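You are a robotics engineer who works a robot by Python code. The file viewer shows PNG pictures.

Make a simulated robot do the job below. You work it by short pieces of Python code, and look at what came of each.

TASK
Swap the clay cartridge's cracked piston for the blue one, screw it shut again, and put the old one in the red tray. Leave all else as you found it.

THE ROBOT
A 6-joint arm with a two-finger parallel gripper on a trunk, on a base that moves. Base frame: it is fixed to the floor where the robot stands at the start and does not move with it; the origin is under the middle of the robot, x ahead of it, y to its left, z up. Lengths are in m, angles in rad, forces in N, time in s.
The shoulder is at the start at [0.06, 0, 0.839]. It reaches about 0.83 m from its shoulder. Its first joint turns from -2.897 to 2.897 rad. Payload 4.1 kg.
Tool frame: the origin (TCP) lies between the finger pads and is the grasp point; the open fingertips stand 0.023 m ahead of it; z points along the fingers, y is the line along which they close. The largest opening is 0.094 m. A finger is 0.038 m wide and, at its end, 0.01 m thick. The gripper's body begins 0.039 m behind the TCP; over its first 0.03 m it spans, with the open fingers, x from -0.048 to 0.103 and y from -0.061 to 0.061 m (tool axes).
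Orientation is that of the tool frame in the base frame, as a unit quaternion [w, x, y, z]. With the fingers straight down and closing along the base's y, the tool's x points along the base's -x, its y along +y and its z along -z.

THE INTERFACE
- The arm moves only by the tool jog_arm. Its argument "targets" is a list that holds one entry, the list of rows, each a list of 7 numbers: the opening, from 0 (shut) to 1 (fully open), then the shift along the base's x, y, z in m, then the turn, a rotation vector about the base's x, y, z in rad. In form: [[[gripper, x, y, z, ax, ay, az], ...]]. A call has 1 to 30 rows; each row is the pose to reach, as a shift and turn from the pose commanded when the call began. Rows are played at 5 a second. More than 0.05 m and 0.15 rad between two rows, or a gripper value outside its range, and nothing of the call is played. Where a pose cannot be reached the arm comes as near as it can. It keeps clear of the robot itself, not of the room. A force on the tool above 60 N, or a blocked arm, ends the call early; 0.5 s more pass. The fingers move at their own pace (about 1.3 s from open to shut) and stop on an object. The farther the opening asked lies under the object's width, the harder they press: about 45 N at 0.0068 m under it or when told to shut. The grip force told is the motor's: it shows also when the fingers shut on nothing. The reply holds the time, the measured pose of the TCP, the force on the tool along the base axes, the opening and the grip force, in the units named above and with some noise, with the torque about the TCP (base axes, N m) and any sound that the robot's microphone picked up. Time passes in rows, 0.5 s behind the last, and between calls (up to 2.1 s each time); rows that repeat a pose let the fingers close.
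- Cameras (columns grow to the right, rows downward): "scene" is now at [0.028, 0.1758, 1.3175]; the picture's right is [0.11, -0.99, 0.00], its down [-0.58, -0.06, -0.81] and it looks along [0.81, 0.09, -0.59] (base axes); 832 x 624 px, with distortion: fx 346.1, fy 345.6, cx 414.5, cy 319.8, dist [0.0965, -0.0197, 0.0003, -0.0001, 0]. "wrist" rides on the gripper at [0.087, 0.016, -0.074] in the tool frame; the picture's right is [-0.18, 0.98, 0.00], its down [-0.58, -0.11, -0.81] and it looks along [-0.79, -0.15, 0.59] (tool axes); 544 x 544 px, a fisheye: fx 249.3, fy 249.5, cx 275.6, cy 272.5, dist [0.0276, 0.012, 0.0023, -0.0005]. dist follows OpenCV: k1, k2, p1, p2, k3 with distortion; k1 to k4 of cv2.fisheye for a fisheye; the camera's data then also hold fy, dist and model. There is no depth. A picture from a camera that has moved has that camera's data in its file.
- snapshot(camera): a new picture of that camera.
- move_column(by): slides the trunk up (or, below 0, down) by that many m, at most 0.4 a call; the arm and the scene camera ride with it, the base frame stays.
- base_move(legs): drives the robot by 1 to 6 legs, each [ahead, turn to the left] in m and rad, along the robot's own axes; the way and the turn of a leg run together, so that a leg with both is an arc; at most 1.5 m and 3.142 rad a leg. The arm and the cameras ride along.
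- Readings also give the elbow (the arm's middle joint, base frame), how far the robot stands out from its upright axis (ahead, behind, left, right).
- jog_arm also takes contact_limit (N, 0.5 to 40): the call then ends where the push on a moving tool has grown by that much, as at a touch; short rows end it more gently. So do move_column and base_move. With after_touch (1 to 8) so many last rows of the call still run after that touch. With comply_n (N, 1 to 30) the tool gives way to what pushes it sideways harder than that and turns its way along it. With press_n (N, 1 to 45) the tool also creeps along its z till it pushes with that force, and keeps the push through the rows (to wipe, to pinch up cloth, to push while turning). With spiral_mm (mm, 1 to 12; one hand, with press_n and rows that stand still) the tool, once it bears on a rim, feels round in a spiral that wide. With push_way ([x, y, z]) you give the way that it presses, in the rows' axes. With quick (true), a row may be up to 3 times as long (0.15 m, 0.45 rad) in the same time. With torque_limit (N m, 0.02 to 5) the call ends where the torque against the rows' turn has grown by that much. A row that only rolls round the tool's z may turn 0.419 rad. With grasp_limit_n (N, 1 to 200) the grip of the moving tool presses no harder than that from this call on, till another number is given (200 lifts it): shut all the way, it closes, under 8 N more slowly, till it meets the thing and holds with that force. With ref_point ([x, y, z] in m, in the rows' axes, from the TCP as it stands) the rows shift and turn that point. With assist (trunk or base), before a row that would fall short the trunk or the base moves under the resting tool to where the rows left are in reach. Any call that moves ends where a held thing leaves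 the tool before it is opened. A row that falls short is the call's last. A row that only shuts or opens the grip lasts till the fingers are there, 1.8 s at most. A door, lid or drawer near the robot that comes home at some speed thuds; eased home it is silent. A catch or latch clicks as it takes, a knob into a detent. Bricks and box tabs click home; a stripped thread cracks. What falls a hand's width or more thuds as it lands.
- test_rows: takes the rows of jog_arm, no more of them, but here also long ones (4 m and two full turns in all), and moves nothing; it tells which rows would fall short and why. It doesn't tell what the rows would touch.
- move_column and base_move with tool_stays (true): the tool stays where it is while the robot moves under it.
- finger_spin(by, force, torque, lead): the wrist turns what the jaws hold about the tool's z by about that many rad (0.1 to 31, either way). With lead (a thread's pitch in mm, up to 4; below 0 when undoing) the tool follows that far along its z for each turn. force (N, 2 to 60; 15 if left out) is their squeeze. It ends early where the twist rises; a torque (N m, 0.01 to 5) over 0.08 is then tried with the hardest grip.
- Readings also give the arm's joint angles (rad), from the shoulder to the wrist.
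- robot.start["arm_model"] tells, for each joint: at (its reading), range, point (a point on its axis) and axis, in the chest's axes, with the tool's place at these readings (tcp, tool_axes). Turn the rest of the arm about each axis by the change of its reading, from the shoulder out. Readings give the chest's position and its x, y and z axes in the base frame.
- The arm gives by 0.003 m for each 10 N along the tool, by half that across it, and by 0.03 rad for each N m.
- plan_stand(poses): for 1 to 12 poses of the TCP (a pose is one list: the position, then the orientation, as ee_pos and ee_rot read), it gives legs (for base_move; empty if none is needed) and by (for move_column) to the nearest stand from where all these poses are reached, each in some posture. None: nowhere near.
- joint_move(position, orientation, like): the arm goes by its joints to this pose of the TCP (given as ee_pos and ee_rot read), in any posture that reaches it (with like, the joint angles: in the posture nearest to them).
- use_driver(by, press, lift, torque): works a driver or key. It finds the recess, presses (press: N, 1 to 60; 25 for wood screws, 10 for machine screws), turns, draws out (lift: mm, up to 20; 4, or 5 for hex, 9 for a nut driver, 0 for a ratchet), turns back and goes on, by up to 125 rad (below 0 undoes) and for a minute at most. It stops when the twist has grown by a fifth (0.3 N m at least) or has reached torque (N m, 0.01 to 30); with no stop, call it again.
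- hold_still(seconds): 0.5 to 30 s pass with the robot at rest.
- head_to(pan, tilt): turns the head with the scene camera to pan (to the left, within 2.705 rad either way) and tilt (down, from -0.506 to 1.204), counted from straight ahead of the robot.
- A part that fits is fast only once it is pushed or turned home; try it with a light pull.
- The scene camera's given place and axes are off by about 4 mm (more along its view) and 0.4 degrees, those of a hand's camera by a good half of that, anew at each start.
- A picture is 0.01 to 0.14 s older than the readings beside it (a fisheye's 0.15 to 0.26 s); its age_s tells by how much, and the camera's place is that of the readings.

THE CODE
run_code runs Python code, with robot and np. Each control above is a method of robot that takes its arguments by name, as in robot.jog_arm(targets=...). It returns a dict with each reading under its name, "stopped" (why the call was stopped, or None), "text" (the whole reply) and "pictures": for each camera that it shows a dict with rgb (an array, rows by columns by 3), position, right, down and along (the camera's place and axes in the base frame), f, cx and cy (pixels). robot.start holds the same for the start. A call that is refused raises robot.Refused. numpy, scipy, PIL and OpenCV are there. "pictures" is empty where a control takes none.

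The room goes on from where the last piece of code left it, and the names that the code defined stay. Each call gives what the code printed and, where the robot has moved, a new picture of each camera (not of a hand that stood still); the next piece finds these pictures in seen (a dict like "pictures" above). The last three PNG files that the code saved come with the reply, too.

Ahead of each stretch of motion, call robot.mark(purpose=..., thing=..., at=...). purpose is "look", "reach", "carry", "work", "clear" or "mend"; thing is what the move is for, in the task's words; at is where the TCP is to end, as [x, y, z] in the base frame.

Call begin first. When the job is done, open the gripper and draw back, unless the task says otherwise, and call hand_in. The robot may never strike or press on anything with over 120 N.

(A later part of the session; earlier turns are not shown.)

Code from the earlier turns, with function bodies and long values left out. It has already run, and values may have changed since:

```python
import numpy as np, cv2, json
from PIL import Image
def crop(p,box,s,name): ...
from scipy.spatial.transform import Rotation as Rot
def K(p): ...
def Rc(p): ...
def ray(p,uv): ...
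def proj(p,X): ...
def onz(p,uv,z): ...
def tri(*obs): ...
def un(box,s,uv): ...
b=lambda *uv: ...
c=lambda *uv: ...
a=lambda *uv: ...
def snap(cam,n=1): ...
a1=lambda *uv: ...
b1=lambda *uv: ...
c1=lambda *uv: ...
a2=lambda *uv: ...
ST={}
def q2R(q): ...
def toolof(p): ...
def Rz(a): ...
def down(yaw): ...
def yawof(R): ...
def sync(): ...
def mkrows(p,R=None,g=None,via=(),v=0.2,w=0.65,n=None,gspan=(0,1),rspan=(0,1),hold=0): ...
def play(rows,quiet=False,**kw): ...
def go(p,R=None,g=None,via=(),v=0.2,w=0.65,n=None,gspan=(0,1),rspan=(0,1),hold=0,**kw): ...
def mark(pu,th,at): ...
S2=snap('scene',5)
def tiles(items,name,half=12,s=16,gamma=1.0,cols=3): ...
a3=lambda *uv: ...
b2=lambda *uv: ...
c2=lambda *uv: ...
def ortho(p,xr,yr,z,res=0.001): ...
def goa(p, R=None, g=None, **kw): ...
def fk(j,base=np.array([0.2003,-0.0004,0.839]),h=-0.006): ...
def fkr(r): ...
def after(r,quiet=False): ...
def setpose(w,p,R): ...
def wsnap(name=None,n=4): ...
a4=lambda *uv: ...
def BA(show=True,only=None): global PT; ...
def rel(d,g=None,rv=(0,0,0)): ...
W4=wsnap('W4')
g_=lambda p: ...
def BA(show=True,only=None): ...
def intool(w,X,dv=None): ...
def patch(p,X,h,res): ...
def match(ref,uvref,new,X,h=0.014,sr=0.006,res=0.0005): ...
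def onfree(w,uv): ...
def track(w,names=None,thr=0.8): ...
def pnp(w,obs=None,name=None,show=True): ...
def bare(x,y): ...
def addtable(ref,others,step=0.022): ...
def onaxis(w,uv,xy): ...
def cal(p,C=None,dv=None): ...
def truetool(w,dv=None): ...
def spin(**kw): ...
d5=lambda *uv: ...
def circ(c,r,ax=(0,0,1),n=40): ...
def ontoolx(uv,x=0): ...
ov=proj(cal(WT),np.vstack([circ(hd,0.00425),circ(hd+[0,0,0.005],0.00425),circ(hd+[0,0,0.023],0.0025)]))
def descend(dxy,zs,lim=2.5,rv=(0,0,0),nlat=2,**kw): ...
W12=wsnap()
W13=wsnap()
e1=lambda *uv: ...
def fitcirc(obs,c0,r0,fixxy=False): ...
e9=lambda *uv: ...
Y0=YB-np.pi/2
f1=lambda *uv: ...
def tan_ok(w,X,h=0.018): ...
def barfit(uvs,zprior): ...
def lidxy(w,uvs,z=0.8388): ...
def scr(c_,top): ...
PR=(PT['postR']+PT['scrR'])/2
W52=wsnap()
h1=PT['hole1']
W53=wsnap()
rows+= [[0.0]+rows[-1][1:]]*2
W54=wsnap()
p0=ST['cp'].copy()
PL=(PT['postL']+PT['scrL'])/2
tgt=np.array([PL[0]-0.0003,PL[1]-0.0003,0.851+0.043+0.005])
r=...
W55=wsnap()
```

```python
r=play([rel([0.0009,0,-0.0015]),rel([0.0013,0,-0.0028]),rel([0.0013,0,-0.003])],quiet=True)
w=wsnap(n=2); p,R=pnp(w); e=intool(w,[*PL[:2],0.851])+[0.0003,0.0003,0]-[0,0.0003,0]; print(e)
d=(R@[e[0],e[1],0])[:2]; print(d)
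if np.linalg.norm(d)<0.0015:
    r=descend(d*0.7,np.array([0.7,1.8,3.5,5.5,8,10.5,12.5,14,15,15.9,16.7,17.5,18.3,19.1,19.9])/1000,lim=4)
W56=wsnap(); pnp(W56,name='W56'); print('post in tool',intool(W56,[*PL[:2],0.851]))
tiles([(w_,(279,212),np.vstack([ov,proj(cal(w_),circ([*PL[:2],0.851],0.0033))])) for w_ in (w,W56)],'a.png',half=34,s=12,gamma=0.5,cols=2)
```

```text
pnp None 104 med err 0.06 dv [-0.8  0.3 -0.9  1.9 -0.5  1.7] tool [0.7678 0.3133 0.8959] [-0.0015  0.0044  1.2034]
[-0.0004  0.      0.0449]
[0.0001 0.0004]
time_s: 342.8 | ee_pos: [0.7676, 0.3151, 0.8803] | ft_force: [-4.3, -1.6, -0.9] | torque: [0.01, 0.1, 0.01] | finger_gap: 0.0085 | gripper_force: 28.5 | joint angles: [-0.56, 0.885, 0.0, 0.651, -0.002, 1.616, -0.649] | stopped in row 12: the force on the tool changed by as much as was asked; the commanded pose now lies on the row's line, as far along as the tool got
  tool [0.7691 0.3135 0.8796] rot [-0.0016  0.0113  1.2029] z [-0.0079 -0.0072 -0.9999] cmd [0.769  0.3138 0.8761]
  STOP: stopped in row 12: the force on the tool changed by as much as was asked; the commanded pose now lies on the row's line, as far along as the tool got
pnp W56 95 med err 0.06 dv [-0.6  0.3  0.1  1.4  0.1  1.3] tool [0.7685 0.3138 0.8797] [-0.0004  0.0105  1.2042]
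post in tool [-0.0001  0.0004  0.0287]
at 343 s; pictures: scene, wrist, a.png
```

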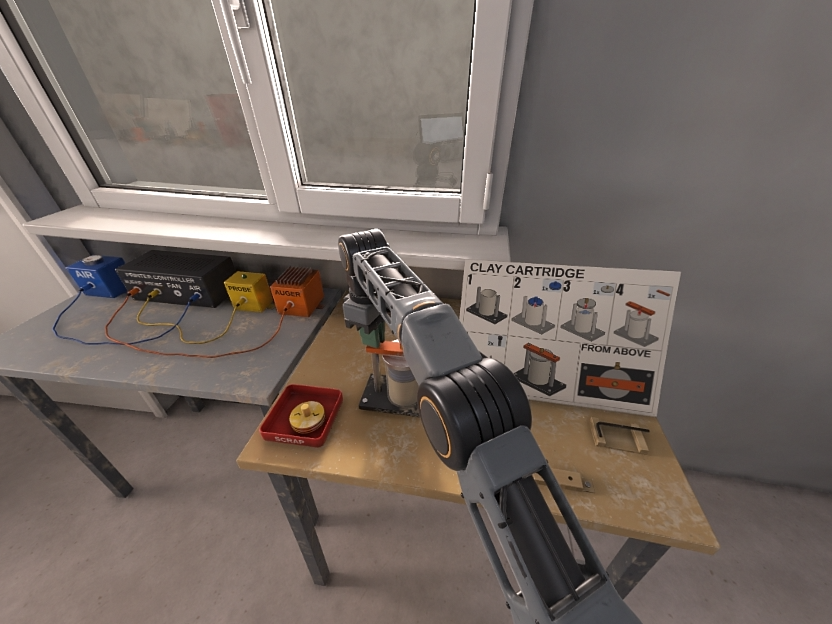

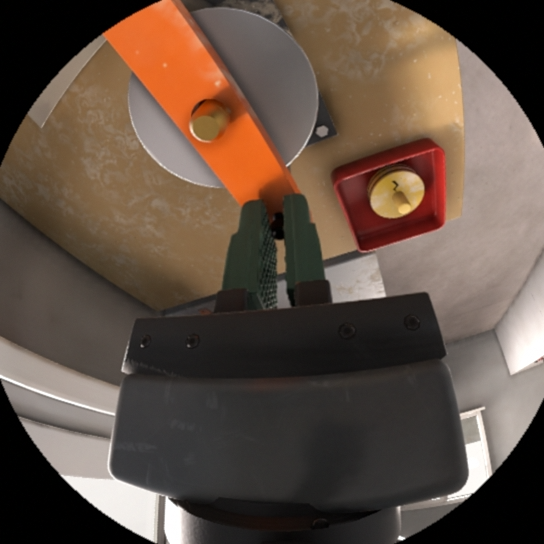

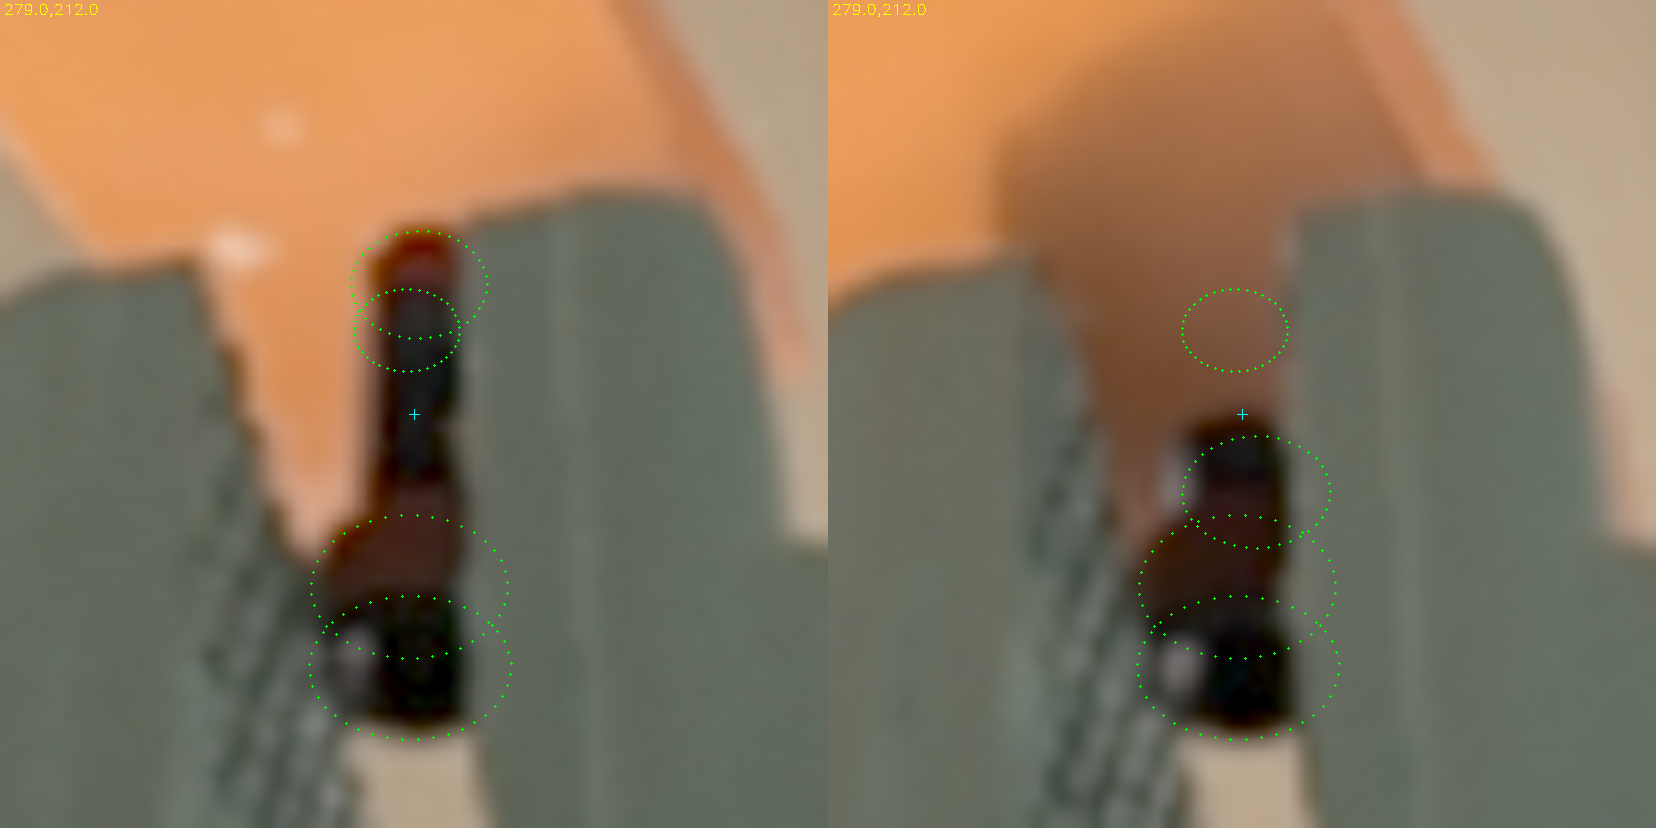

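```python
mark('work','left screw',[PL[0],PL[1],0.875])
r=play([rel([-0.0006,-0.0001,-0.0006],None,[0.003,-0.003,0])])
r=spin(by=31,force=20,lead=0.8)
W57=wsnap(); pnp(W57,name='W57'); print('post in tool',intool(W57,[*PL[:2],0.851]))
tiles([(W57,(279,222),proj(cal(W57),scr([*PT['scrL'][:2],0.851],0.8562))),(W57,proj(cal(W57),PT['scrR']),proj(cal(W57),scr([*PT['scrR'][:2],0.851],0.8562)))],'a.png',half=26,s=14,gamma=0.5,cols=2)
```

```text
time_s: 343.3 | ee_pos: [0.7672, 0.3143, 0.8782] | ft_force: [-0.7, -0.8, -0.8] | torque: [0.02, 0.07, 0.0] | finger_gap: 0.0085 | gripper_force: 28.2 | joint angles: [-0.56, 0.866, 0.0, 0.689, 0.003, 1.587, -0.649]
  tool [0.768  0.3139 0.8782] rot [0.0032 0.0004 1.2031] z [-0.002   0.0023 -1.    ] cmd [0.7685 0.3134 0.879 ]
time_s: 400.7 | ee_pos: [0.7663, 0.3145, 0.8752] | ft_force: [-0.2, -0.2, 0.2] | mean force: [-0.12, 0.02, 0.04] | torque: [0.01, -0.01, 0.02] | finger_gap: 0.0158 | gripper_force: 0.1 | joint angles: [-0.562, 0.86, 0.0, 0.709, -0.002, 1.573, 1.412] | fingers rolled: 21.939 | strokes: 10
  tool [0.7675 0.3139 0.8751] rot [-0.0016 -0.0014 -0.856 ] z [ 0.0006 -0.002  -1.    ] cmd [0.7685 0.3134 0.879 ]
pnp W57 151 med err 0.10 dv [ 0.5 -0.6 -0.2  0.1 -0.6  0.7] tool [0.768  0.3133 0.8749] [-0.0012 -0.002  -0.8553]
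post in tool [0.0005 0.0003 0.0239]
at 401 s; pictures: scene, wrist, a.png
```

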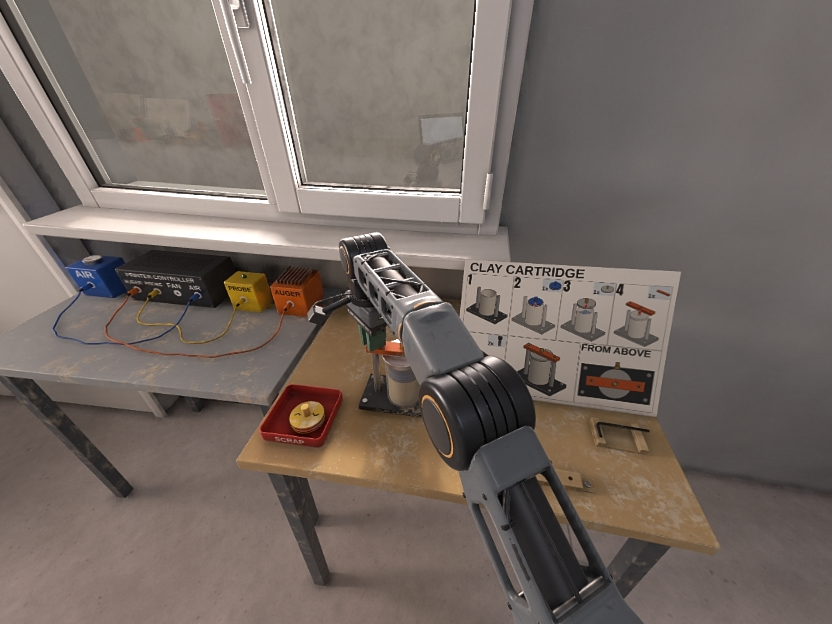

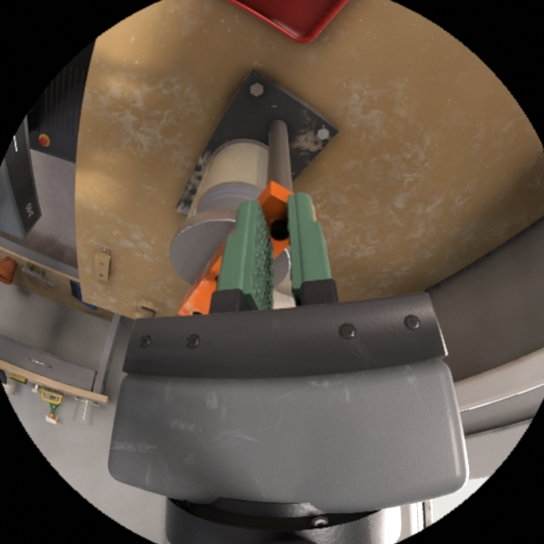

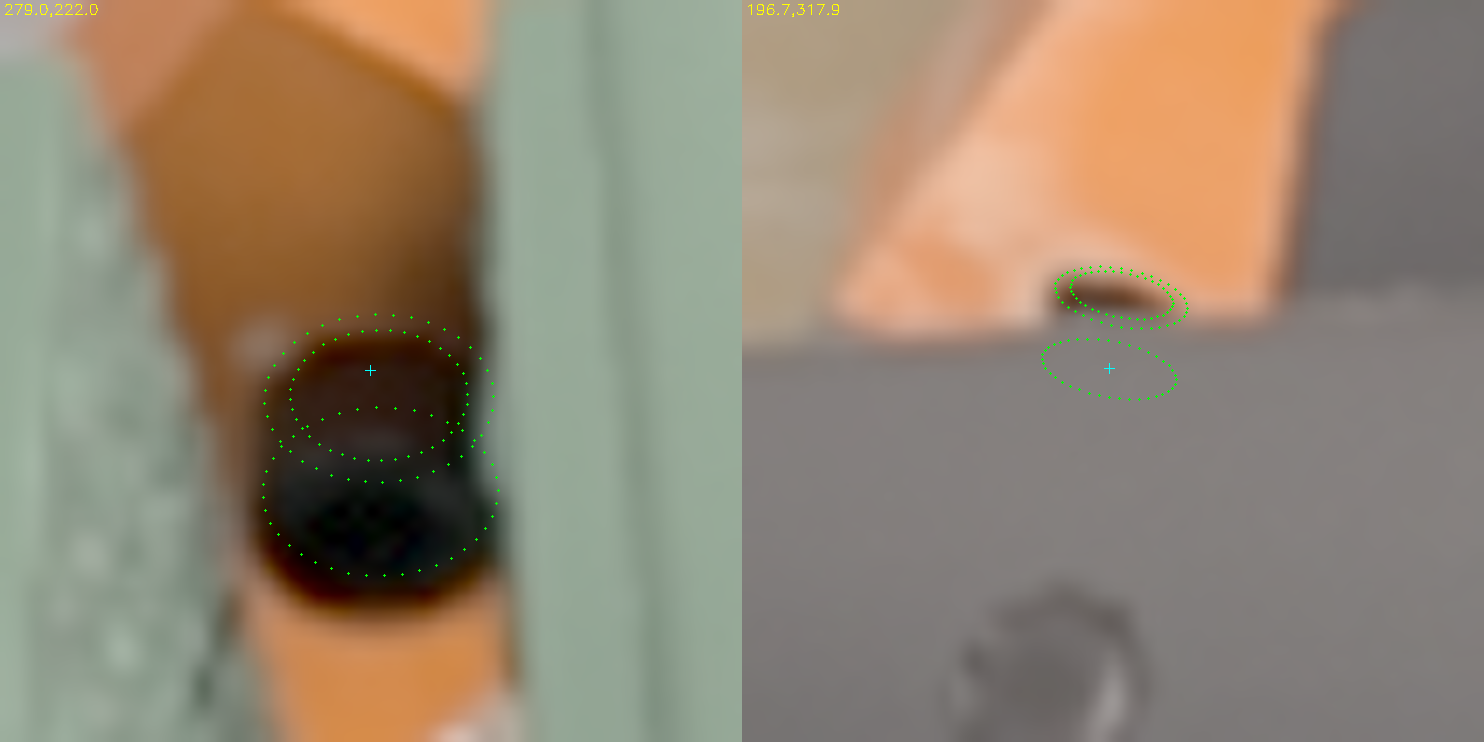

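```python
print(r['text'].split('\n')[-4:],r['stopped']); print(onaxis(W57,np.array([278.9,232.8]),PT['scrL']))
r=play([rel([0,0,0.0009],0.13)],quiet=True)
r=spin(by=19,force=20,lead=0.8)
W58=wsnap(); pnp(W58,name='W58'); print('post in tool',intool(W58,[*PL[:2],0.851]))
tiles([(W58,(279,222),proj(cal(W58),scr([*PT['scrL'][:2],0.851],0.8562))),(W58,proj(cal(W58),PT['scrR']).clip(0,543),proj(cal(W58),scr([*PT['scrR'][:2],0.851],0.8562)))],'a.png',half=26,s=14,gamma=0.5,cols=2)
```

```text
['chest axes: [[1.0, -0.0056, 0.0], [0.0056, 1.0, -0.0001], [0.0, 0.0001, 1.0]]', 'head pan, tilt: [0.106, 0.627]', 'fingers rolled: 21.939', 'strokes: 10'] None
(np.float64(0.8576536642959317), array([ 0.8163, -0.0123]))
time_s: 462.8 | ee_pos: [0.7661, 0.3147, 0.8748] | ft_force: [0.2, -0.6, 0.0] | mean force: [-0.07, -0.13, 0.31] | torque: [-0.01, 0.0, -0.01] | finger_gap: 0.0165 | gripper_force: 0.0 | joint angles: [-0.562, 0.857, 0.0, 0.716, -0.005, 1.569, -0.62] | fingers rolled: 10.315 | strokes: 12 | stopped: it turns too hard, or the strokes slip, at about 0.19 N m
  tool [0.7674 0.3133 0.8745] rot [-0.0053  0.0007  1.176 ] z [ 0.0022 -0.0045 -1.    ] cmd [0.7675 0.3139 0.876 ]
pnp W58 84 med err 0.07 dv [ 0.1  0.1 -0.2  1.1 -1.3  0.6] tool [0.7675 0.3134 0.8744] [-0.0051 -0.0011  1.1766]
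post in tool [-0.0006 -0.0001  0.0234]
at 463 s; pictures: scene, wrist, a.png
```

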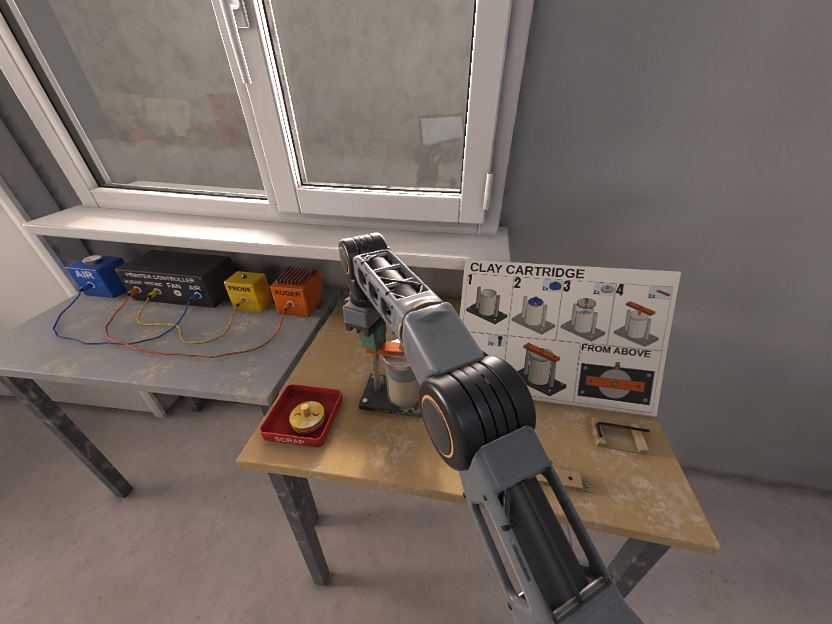

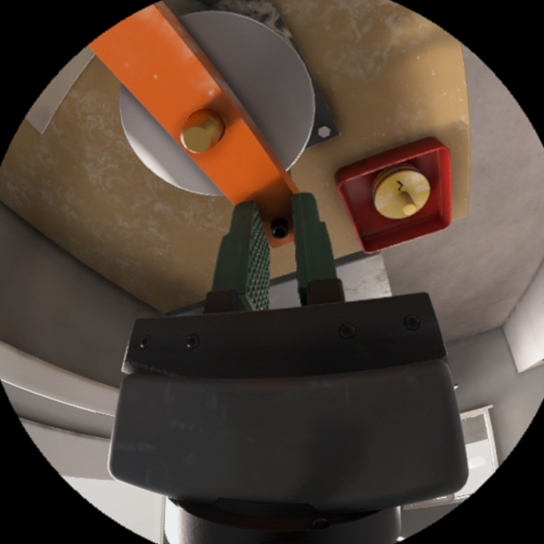

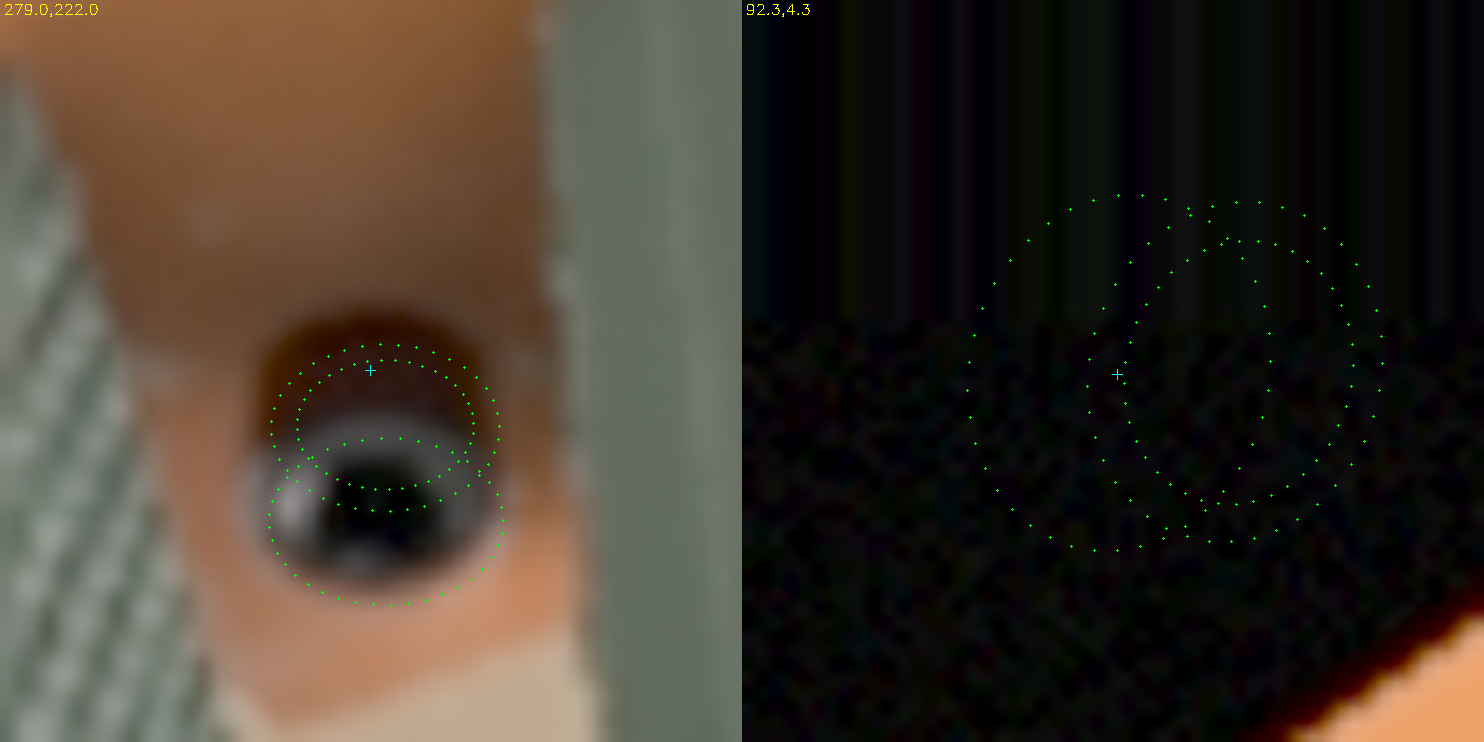

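```python
d=[0,0,0.0005]
r=play([rel(d,0.0,[0.002,0,0])]*2,grasp_limit_n=200)
r=play([rel([0,0,0],0.0,[0,0,-a_]) for a_ in np.r_[0.03,np.arange(0.08,0.9,0.07)]],torque_limit=0.33)
```

```text
time_s: 464.0 | ee_pos: [0.7666, 0.3128, 0.8766] | ft_force: [0.7, -0.2, -0.2] | torque: [-0.07, -0.05, 0.03] | finger_gap: 0.0087 | gripper_force: 45.0 | joint angles: [-0.562, 0.859, 0.0, 0.71, -0.007, 1.573, -0.62]
  tool [0.7678 0.3131 0.8753] rot [-0.0074  0.0008  1.176 ] z [ 0.0033 -0.0062 -1.    ] cmd [0.7674 0.3133 0.875 ]
time_s: 468.1 | ee_pos: [0.7667, 0.3129, 0.8765] | ft_force: [0.6, -0.4, 2.1] | torque: [-0.01, -0.06, 0.07] | finger_gap: 0.0087 | gripper_force: 45.0 | joint angles: [-0.562, 0.859, 0.0, 0.712, -0.007, 1.569, 0.223]
  tool [0.7681 0.3133 0.8747] rot [-0.006 -0.004  0.333] z [ 0.005  -0.0052 -1.    ] cmd [0.7674 0.3133 0.875 ]
at 468 s; pictures: scene, wrist
```

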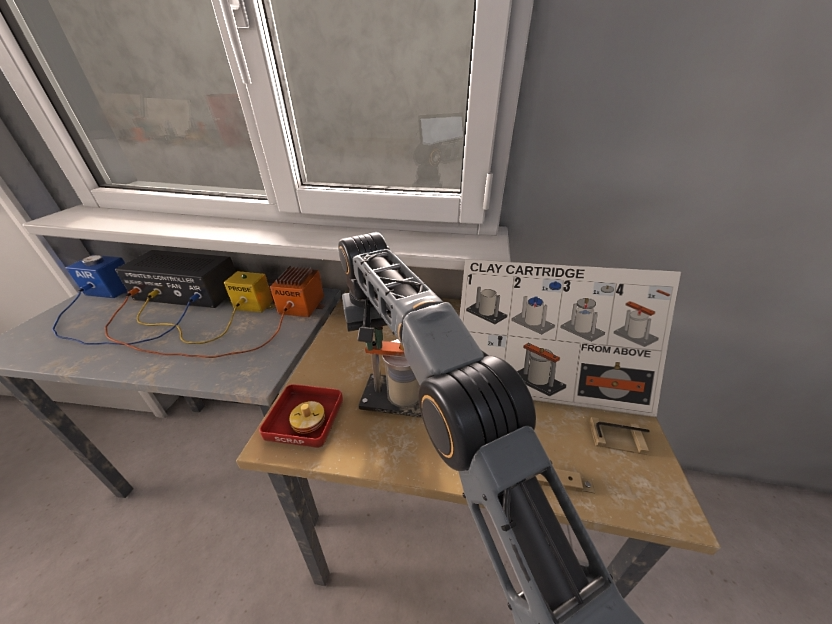

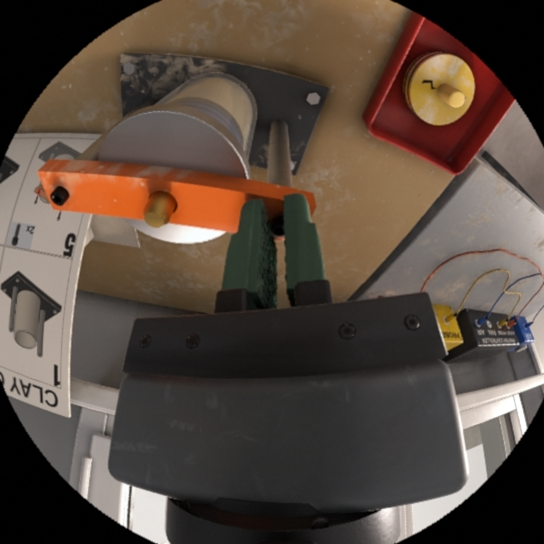

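```python
W59=wsnap(n=6); pnp(W59)
r=play([rel([0,0,0],0.0,[0,0,-a_]) for a_ in np.r_[0.03,np.arange(0.08,0.55,0.07)]],torque_limit=0.14)
W60=wsnap(n=6); pnp(W60)
tiles([(w,(279,228)) for w in (W58,W59,W60)],'a.png',half=14,s=16,gamma=0.4,cols=3)
crop(W60,(20,130,340,260),5,'b.png')
```

```text
pnp None 20 med err 0.13 dv [-0.2  0.5  0.9  0.7  1.1 41.2] tool [0.7679 0.3138 0.8756] [-0.005  -0.0032  0.3743]
time_s: 470.9 | ee_pos: [0.7666, 0.3128, 0.8765] | ft_force: [2.3, -1.4, 0.8] | torque: [0.02, -0.08, 0.17] | finger_gap: 0.0087 | gripper_force: 45.4 | joint angles: [-0.562, 0.857, 0.0, 0.714, -0.005, 1.569, 0.723]
  tool [0.7676 0.3134 0.8752] rot [-0.0031 -0.0042 -0.167 ] z [ 0.0039 -0.0035 -1.    ] cmd [0.7674 0.3133 0.875 ]
pnp None 88 med err 0.10 dv [ 0.1  0.   0.3 -0.6 -0.1  9.9] tool [0.7677 0.3134 0.8754] [-0.0037 -0.0043 -0.1571]
at 471 s; pictures: scene, wrist, a.png, b.png
```

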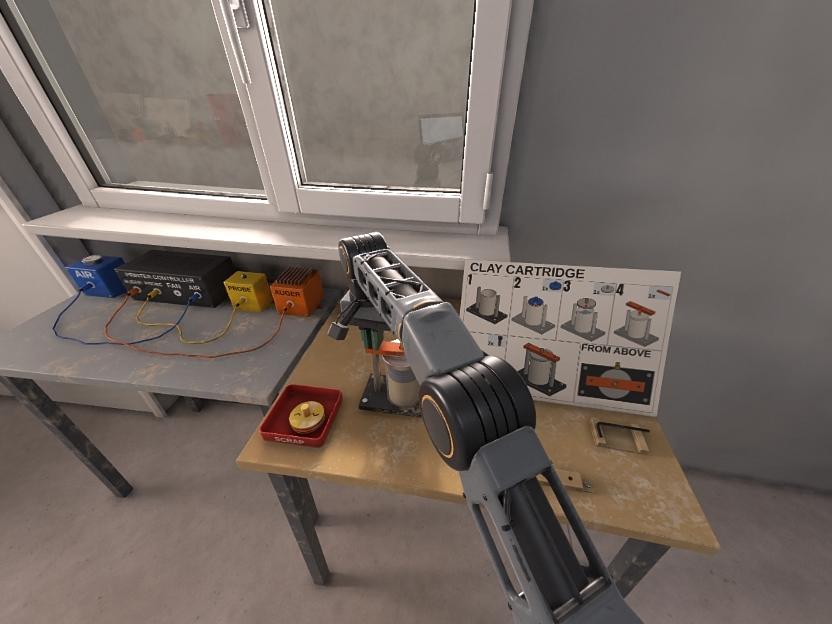

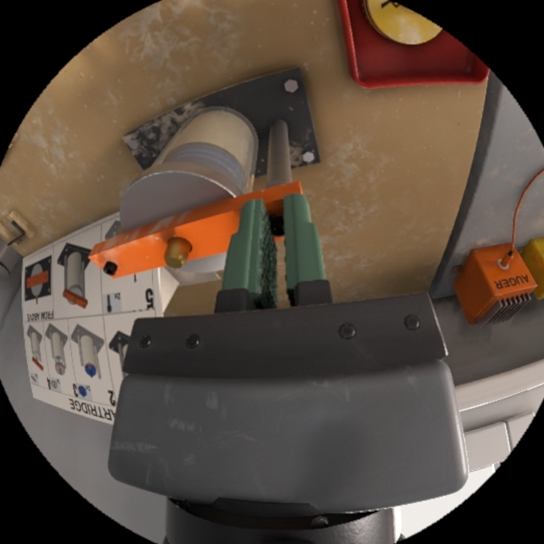

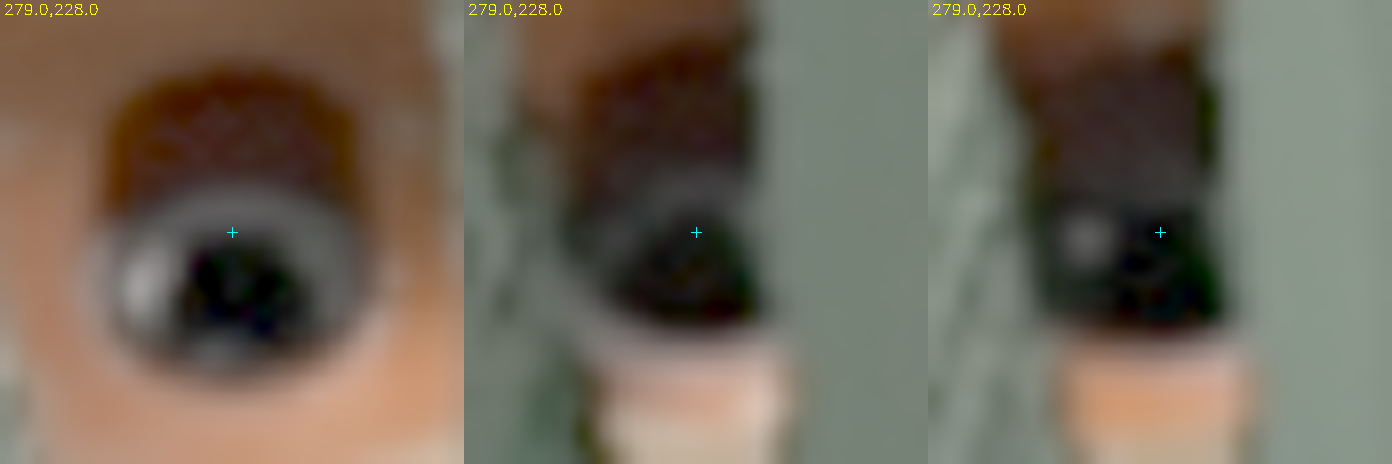

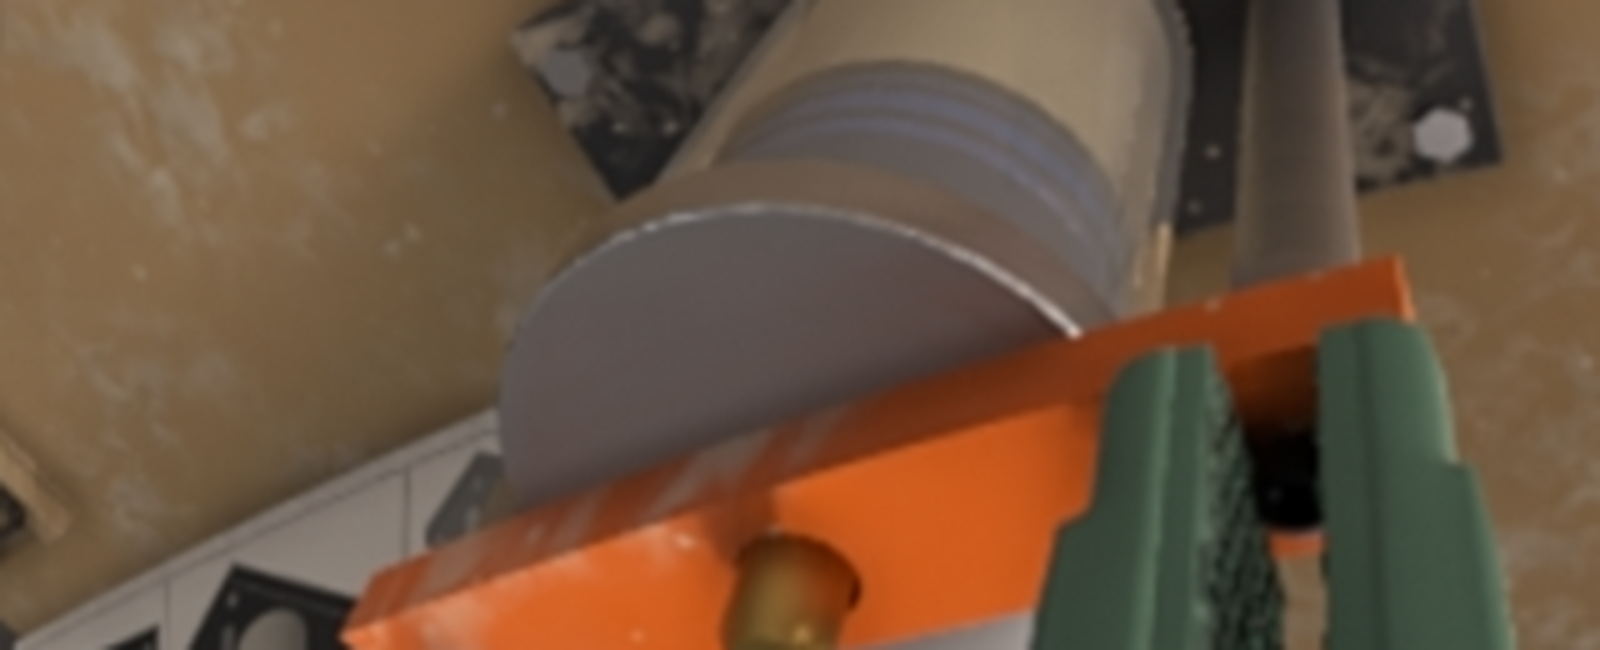

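```python
def tighten(nmax=4,goal=0.33):
    out=[]; last=ST['r']['torque'][2]
    for i in range(nmax):
        r=play([rel([0,0,0],0.0,[0,0,-a_]) for a_ in (0.06,0.16,0.26,0.36,0.42)],quiet=True,torque_limit=max(0.08,goal+0.05-last))
        t=r['torque'][2]; print(round(yawof(ST['R'])[2],3),r['torque'],r['ft_force'],r['finger_gap'],[l for l in r['text'].split('\n') if 'sound' in l or 'heard' in l]); out.append(wsnap(n=5))
        if r['stopped'] or t>=goal or (i>0 and t<last+0.02 and t>0.12): break
        last=t
    return out
ws=tighten(3)
tiles([(w,(279,228)) for w in [W60]+ws],'a.png',half=14,s=13,gamma=0.4,cols=4)
```

```text
-0.587 [-0.02, 0.02, 0.07] [-0.1, -1.3, -0.7] 0.0088 []
-1.01 [-0.01, -0.02, 0.17] [-0.2, 0.8, 0.2] 0.008 []
-1.427 [0.01, -0.02, 0.17] [0.8, -0.7, 2.8] 0.0087 []
at 475 s; pictures: scene, wrist, a.png
```

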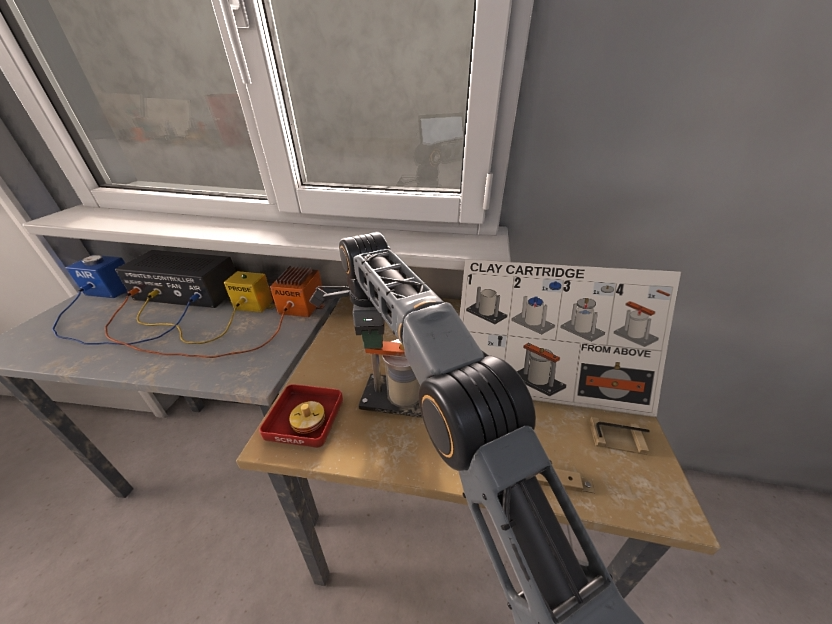

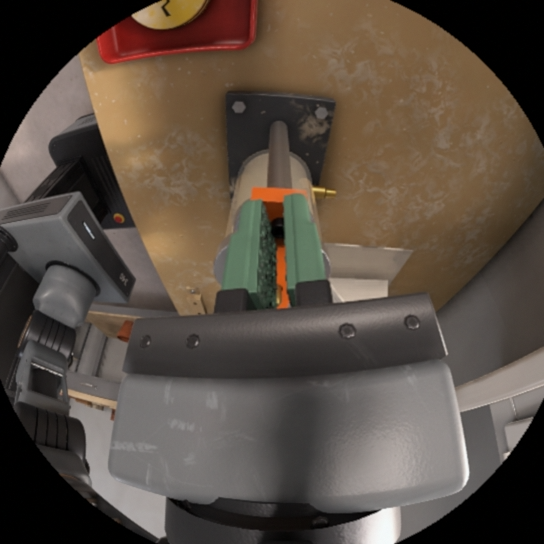

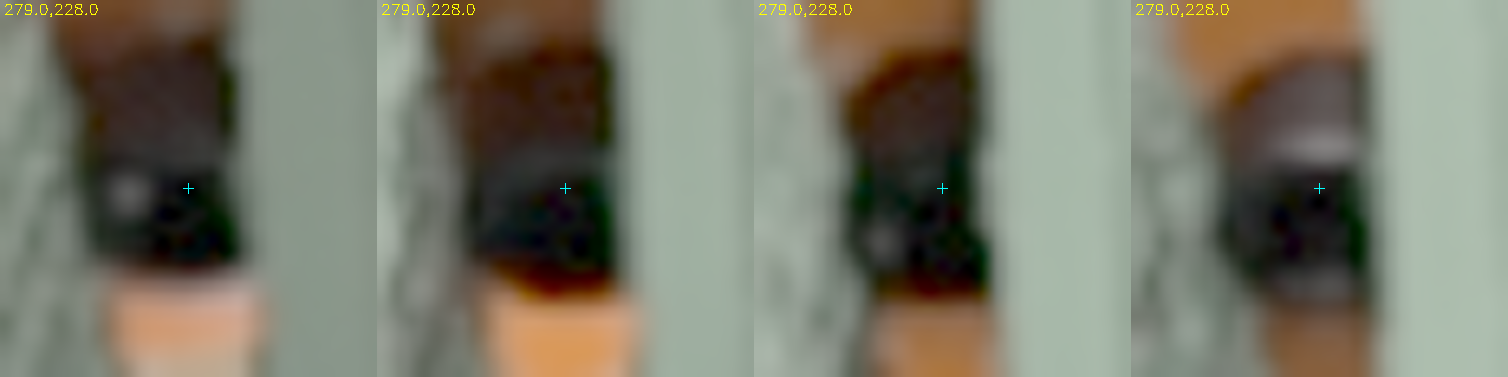

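```python
W13['dv']=np.array([-0.7,1.1,0.2,0.7,-0.1,-42.4])/1000; pnp(W13)
tiles([(w,(279,226),proj(cal(w),scr([*PT['scrL'][:2],0.851],0.8562))) for w in (W13,W60)]+[(w,proj(cal(w),X),proj(cal(w),[PT[k] for k in ('barFR','barBR','barFL','brass','scrR')])) for X in (PT['scrR'],PT['brass']) for w in (W13,W60)],'a.png',half=22,s=10,gamma=0.5,cols=2)
for st in (0.012,0.012,0.015):
    r=play([rel([0,0,0],0.0,[0,0,st])],quiet=True); print(round(yawof(ST['R'])[2],3),r['torque'],r['finger_gap'])
    if r['torque'][2]<-0.1: break
```

```text
pnp None 78 med err 0.12 dv [ -0.6   0.7   0.6   0.3  -1.6 -43.8] tool [0.7668 0.3135 0.8753] [-0.0016  0.0014 -0.1478]
-1.425 [0.0, 0.0, -0.05] 0.0087
-1.415 [-0.01, -0.02, -0.09] 0.0087
-1.397 [-0.03, -0.03, -0.05] 0.0086
at 476 s; pictures: scene, wrist, a.png
```

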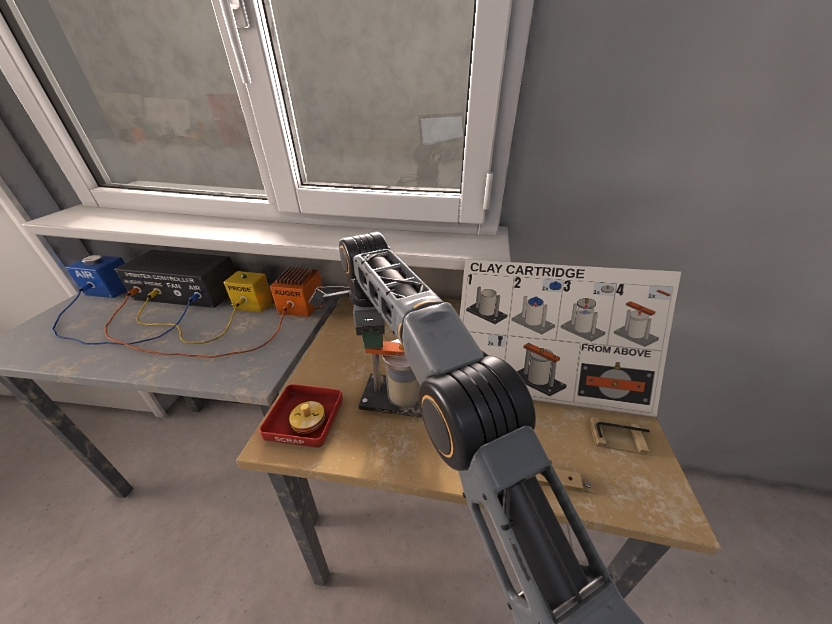

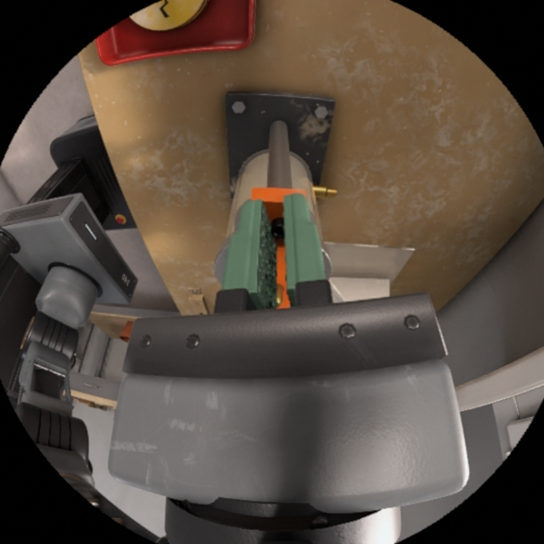

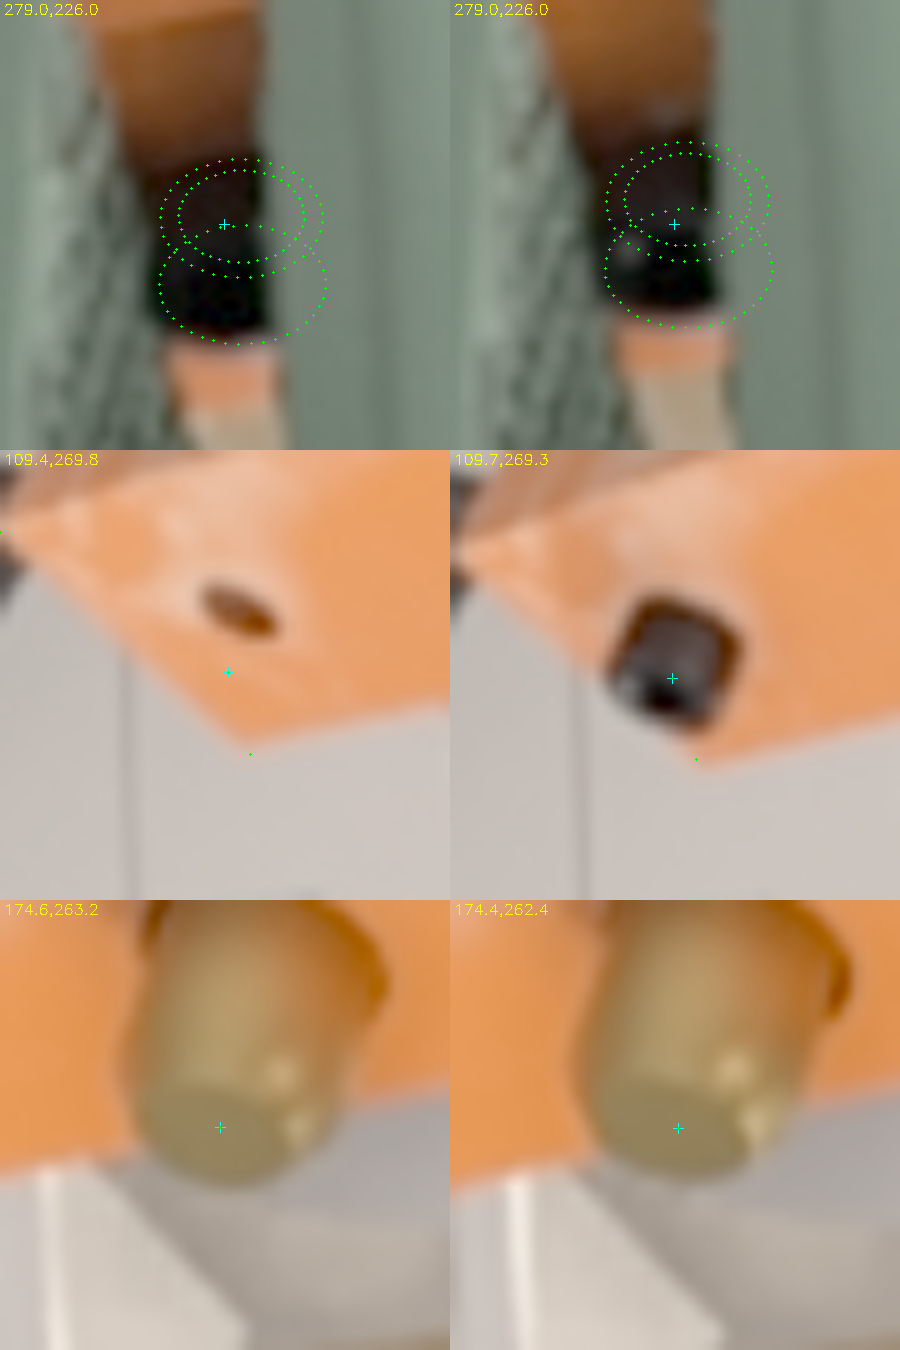

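```python
r=play([rel([0,0,0],0.0,[0,0,-0.04]),rel([0,0,0],0.0,[0,0,-0.06])]); 
mark('reach','right screw',[PR[0],PR[1],0.8755])
p0=ST['cp'].copy(); ST['g']=0.18
rows=[rel([0,0,0],0.18)]+mkrows([0.7640,0.262,0.894],via=[p0+[0,0,0.021]],n=5,hold=1)
r=play(rows)
W61=wsnap(n=8); pnp(W61,name='W61')
def top(w,X,h=0.007,res=0.00004,gam=0.45):
    im=ortho(w,(X[0]-h,X[0]+h),(X[1]-h,X[1]+h),X[2],res)[0][:349,:349]; return (255*(im/255)**gam*1.25).clip(0,255).astype(np.uint8)
Image.fromarray(np.hstack([top(w,PT['scrL']) for w in (W12,W58,W61)])).save('a.png')
```

```text
time_s: 477.1 | ee_pos: [0.7666, 0.3131, 0.8763] | ft_force: [4.4, 3.0, 2.8] | torque: [0.04, -0.09, 0.13] | finger_gap: 0.0087 | gripper_force: 45.1 | joint angles: [-0.559, 0.857, 0.0, 0.716, 0.005, 1.567, 1.998]
  tool [0.7677 0.3134 0.8745] rot [ 0.0031  0.0047 -1.445 ] z [-0.0014  0.005  -1.    ] cmd [0.7674 0.3133 0.875 ]
time_s: 479.8 | ee_pos: [0.7627, 0.2621, 0.8939] | ft_force: [-0.5, -0.3, 0.7] | torque: [-0.01, -0.02, 0.0] | finger_gap: 0.0167 | gripper_force: 0.0 | joint angles: [-0.485, 0.702, 0.0, 0.927, 0.005, 1.511, 1.934]
  tool [0.7638 0.2617 0.8936] rot [ 0.0034  0.0045 -1.4553] z [-0.001   0.0051 -1.    ] cmd [0.764 0.262 0.894]
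pnp W61 140 med err 0.08 dv [ 0.4  0.5  0.4  0.3 -0.3  1.4] tool [0.7643 0.2622 0.894 ] [ 0.0039  0.0045 -1.4539]
at 480 s; pictures: scene, wrist, a.png
```

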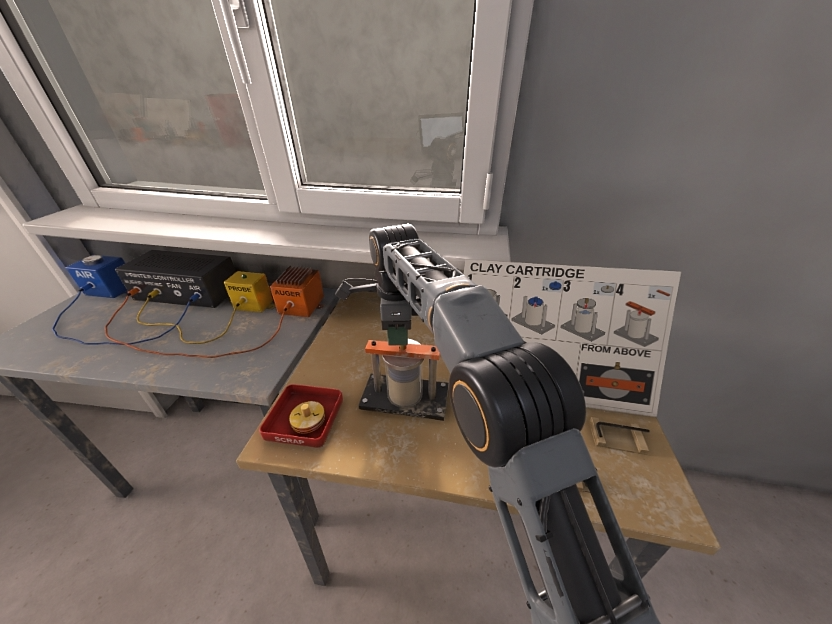

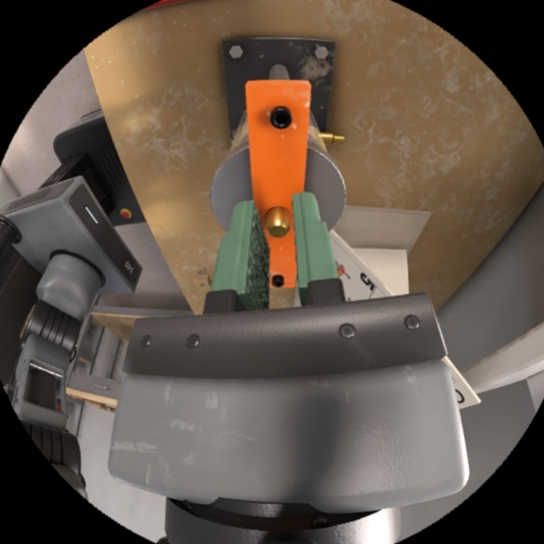

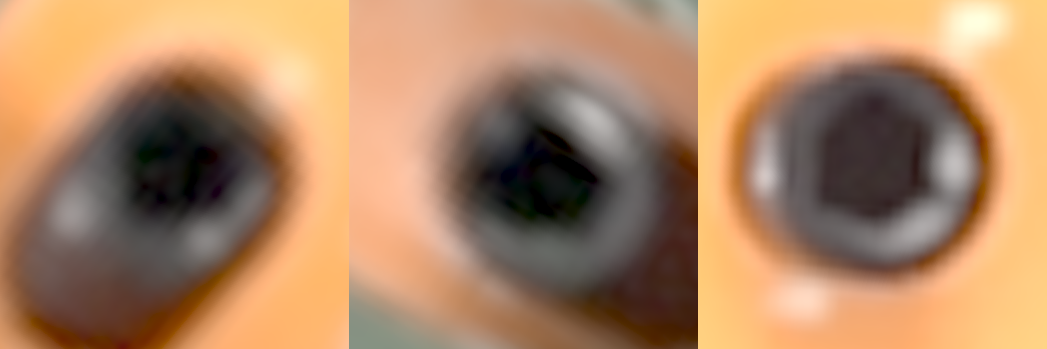

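```python
S9=snap('scene',6)
tgt=np.array([PR[0],PR[1],0.8768])
r=go(tgt,Rot.from_rotvec([-0.002,-0.001,0]).as_matrix()@down(Y0),via=[[PR[0],PR[1],0.899]],rspan=(0,0.97),n=13,hold=2); ST['cR']=down(Y0)
W62=wsnap(n=6); pnp(W62,name='W62'); print(intool(W62,PT['scrR']))
ks=('scrR','scrL','brass','barFL','barBL','spot1')
tiles([(w,proj(cal(w),PT[k])) for w in (W4,W62) for k in ks],'a.png',half=13,s=10,gamma=0.6,cols=6)
Image.fromarray(np.vstack([cv2.resize(np.asarray(s_['rgb'])[332:368,358:450],None,fx=12,fy=12,interpolation=cv2.INTER_CUBIC) for s_ in (S2,S9)]).clip(0,255).astype(np.uint8)).save('b.png')
```

```text
time_s: 482.9 | ee_pos: [0.756, 0.1906, 0.8767] | ft_force: [-0.7, 0.2, -0.3] | mean force: [0.12, 0.13, -0.55] | torque: [-0.02, -0.01, 0.0] | finger_gap: 0.0167 | gripper_force: 0.1 | joint angles: [-0.374, 0.553, 0.0, 1.218, -0.005, 1.367, 0.44]
  tool [0.7577 0.19   0.8772] rot [-0.0031 -0.0051 -0.071 ] z [ 0.005  -0.0033 -1.    ] cmd [0.7582 0.1894 0.8768]
pnp W62 58 med err 0.09 dv [ 0.3 -0.1 -0.5 -0.4 -0.2  1. ] tool [0.7579 0.1899 0.8767] [-0.0035 -0.0053 -0.07  ]
[-0.0001 -0.0001  0.0206]
at 483 s; pictures: scene, wrist, a.png, b.png
```

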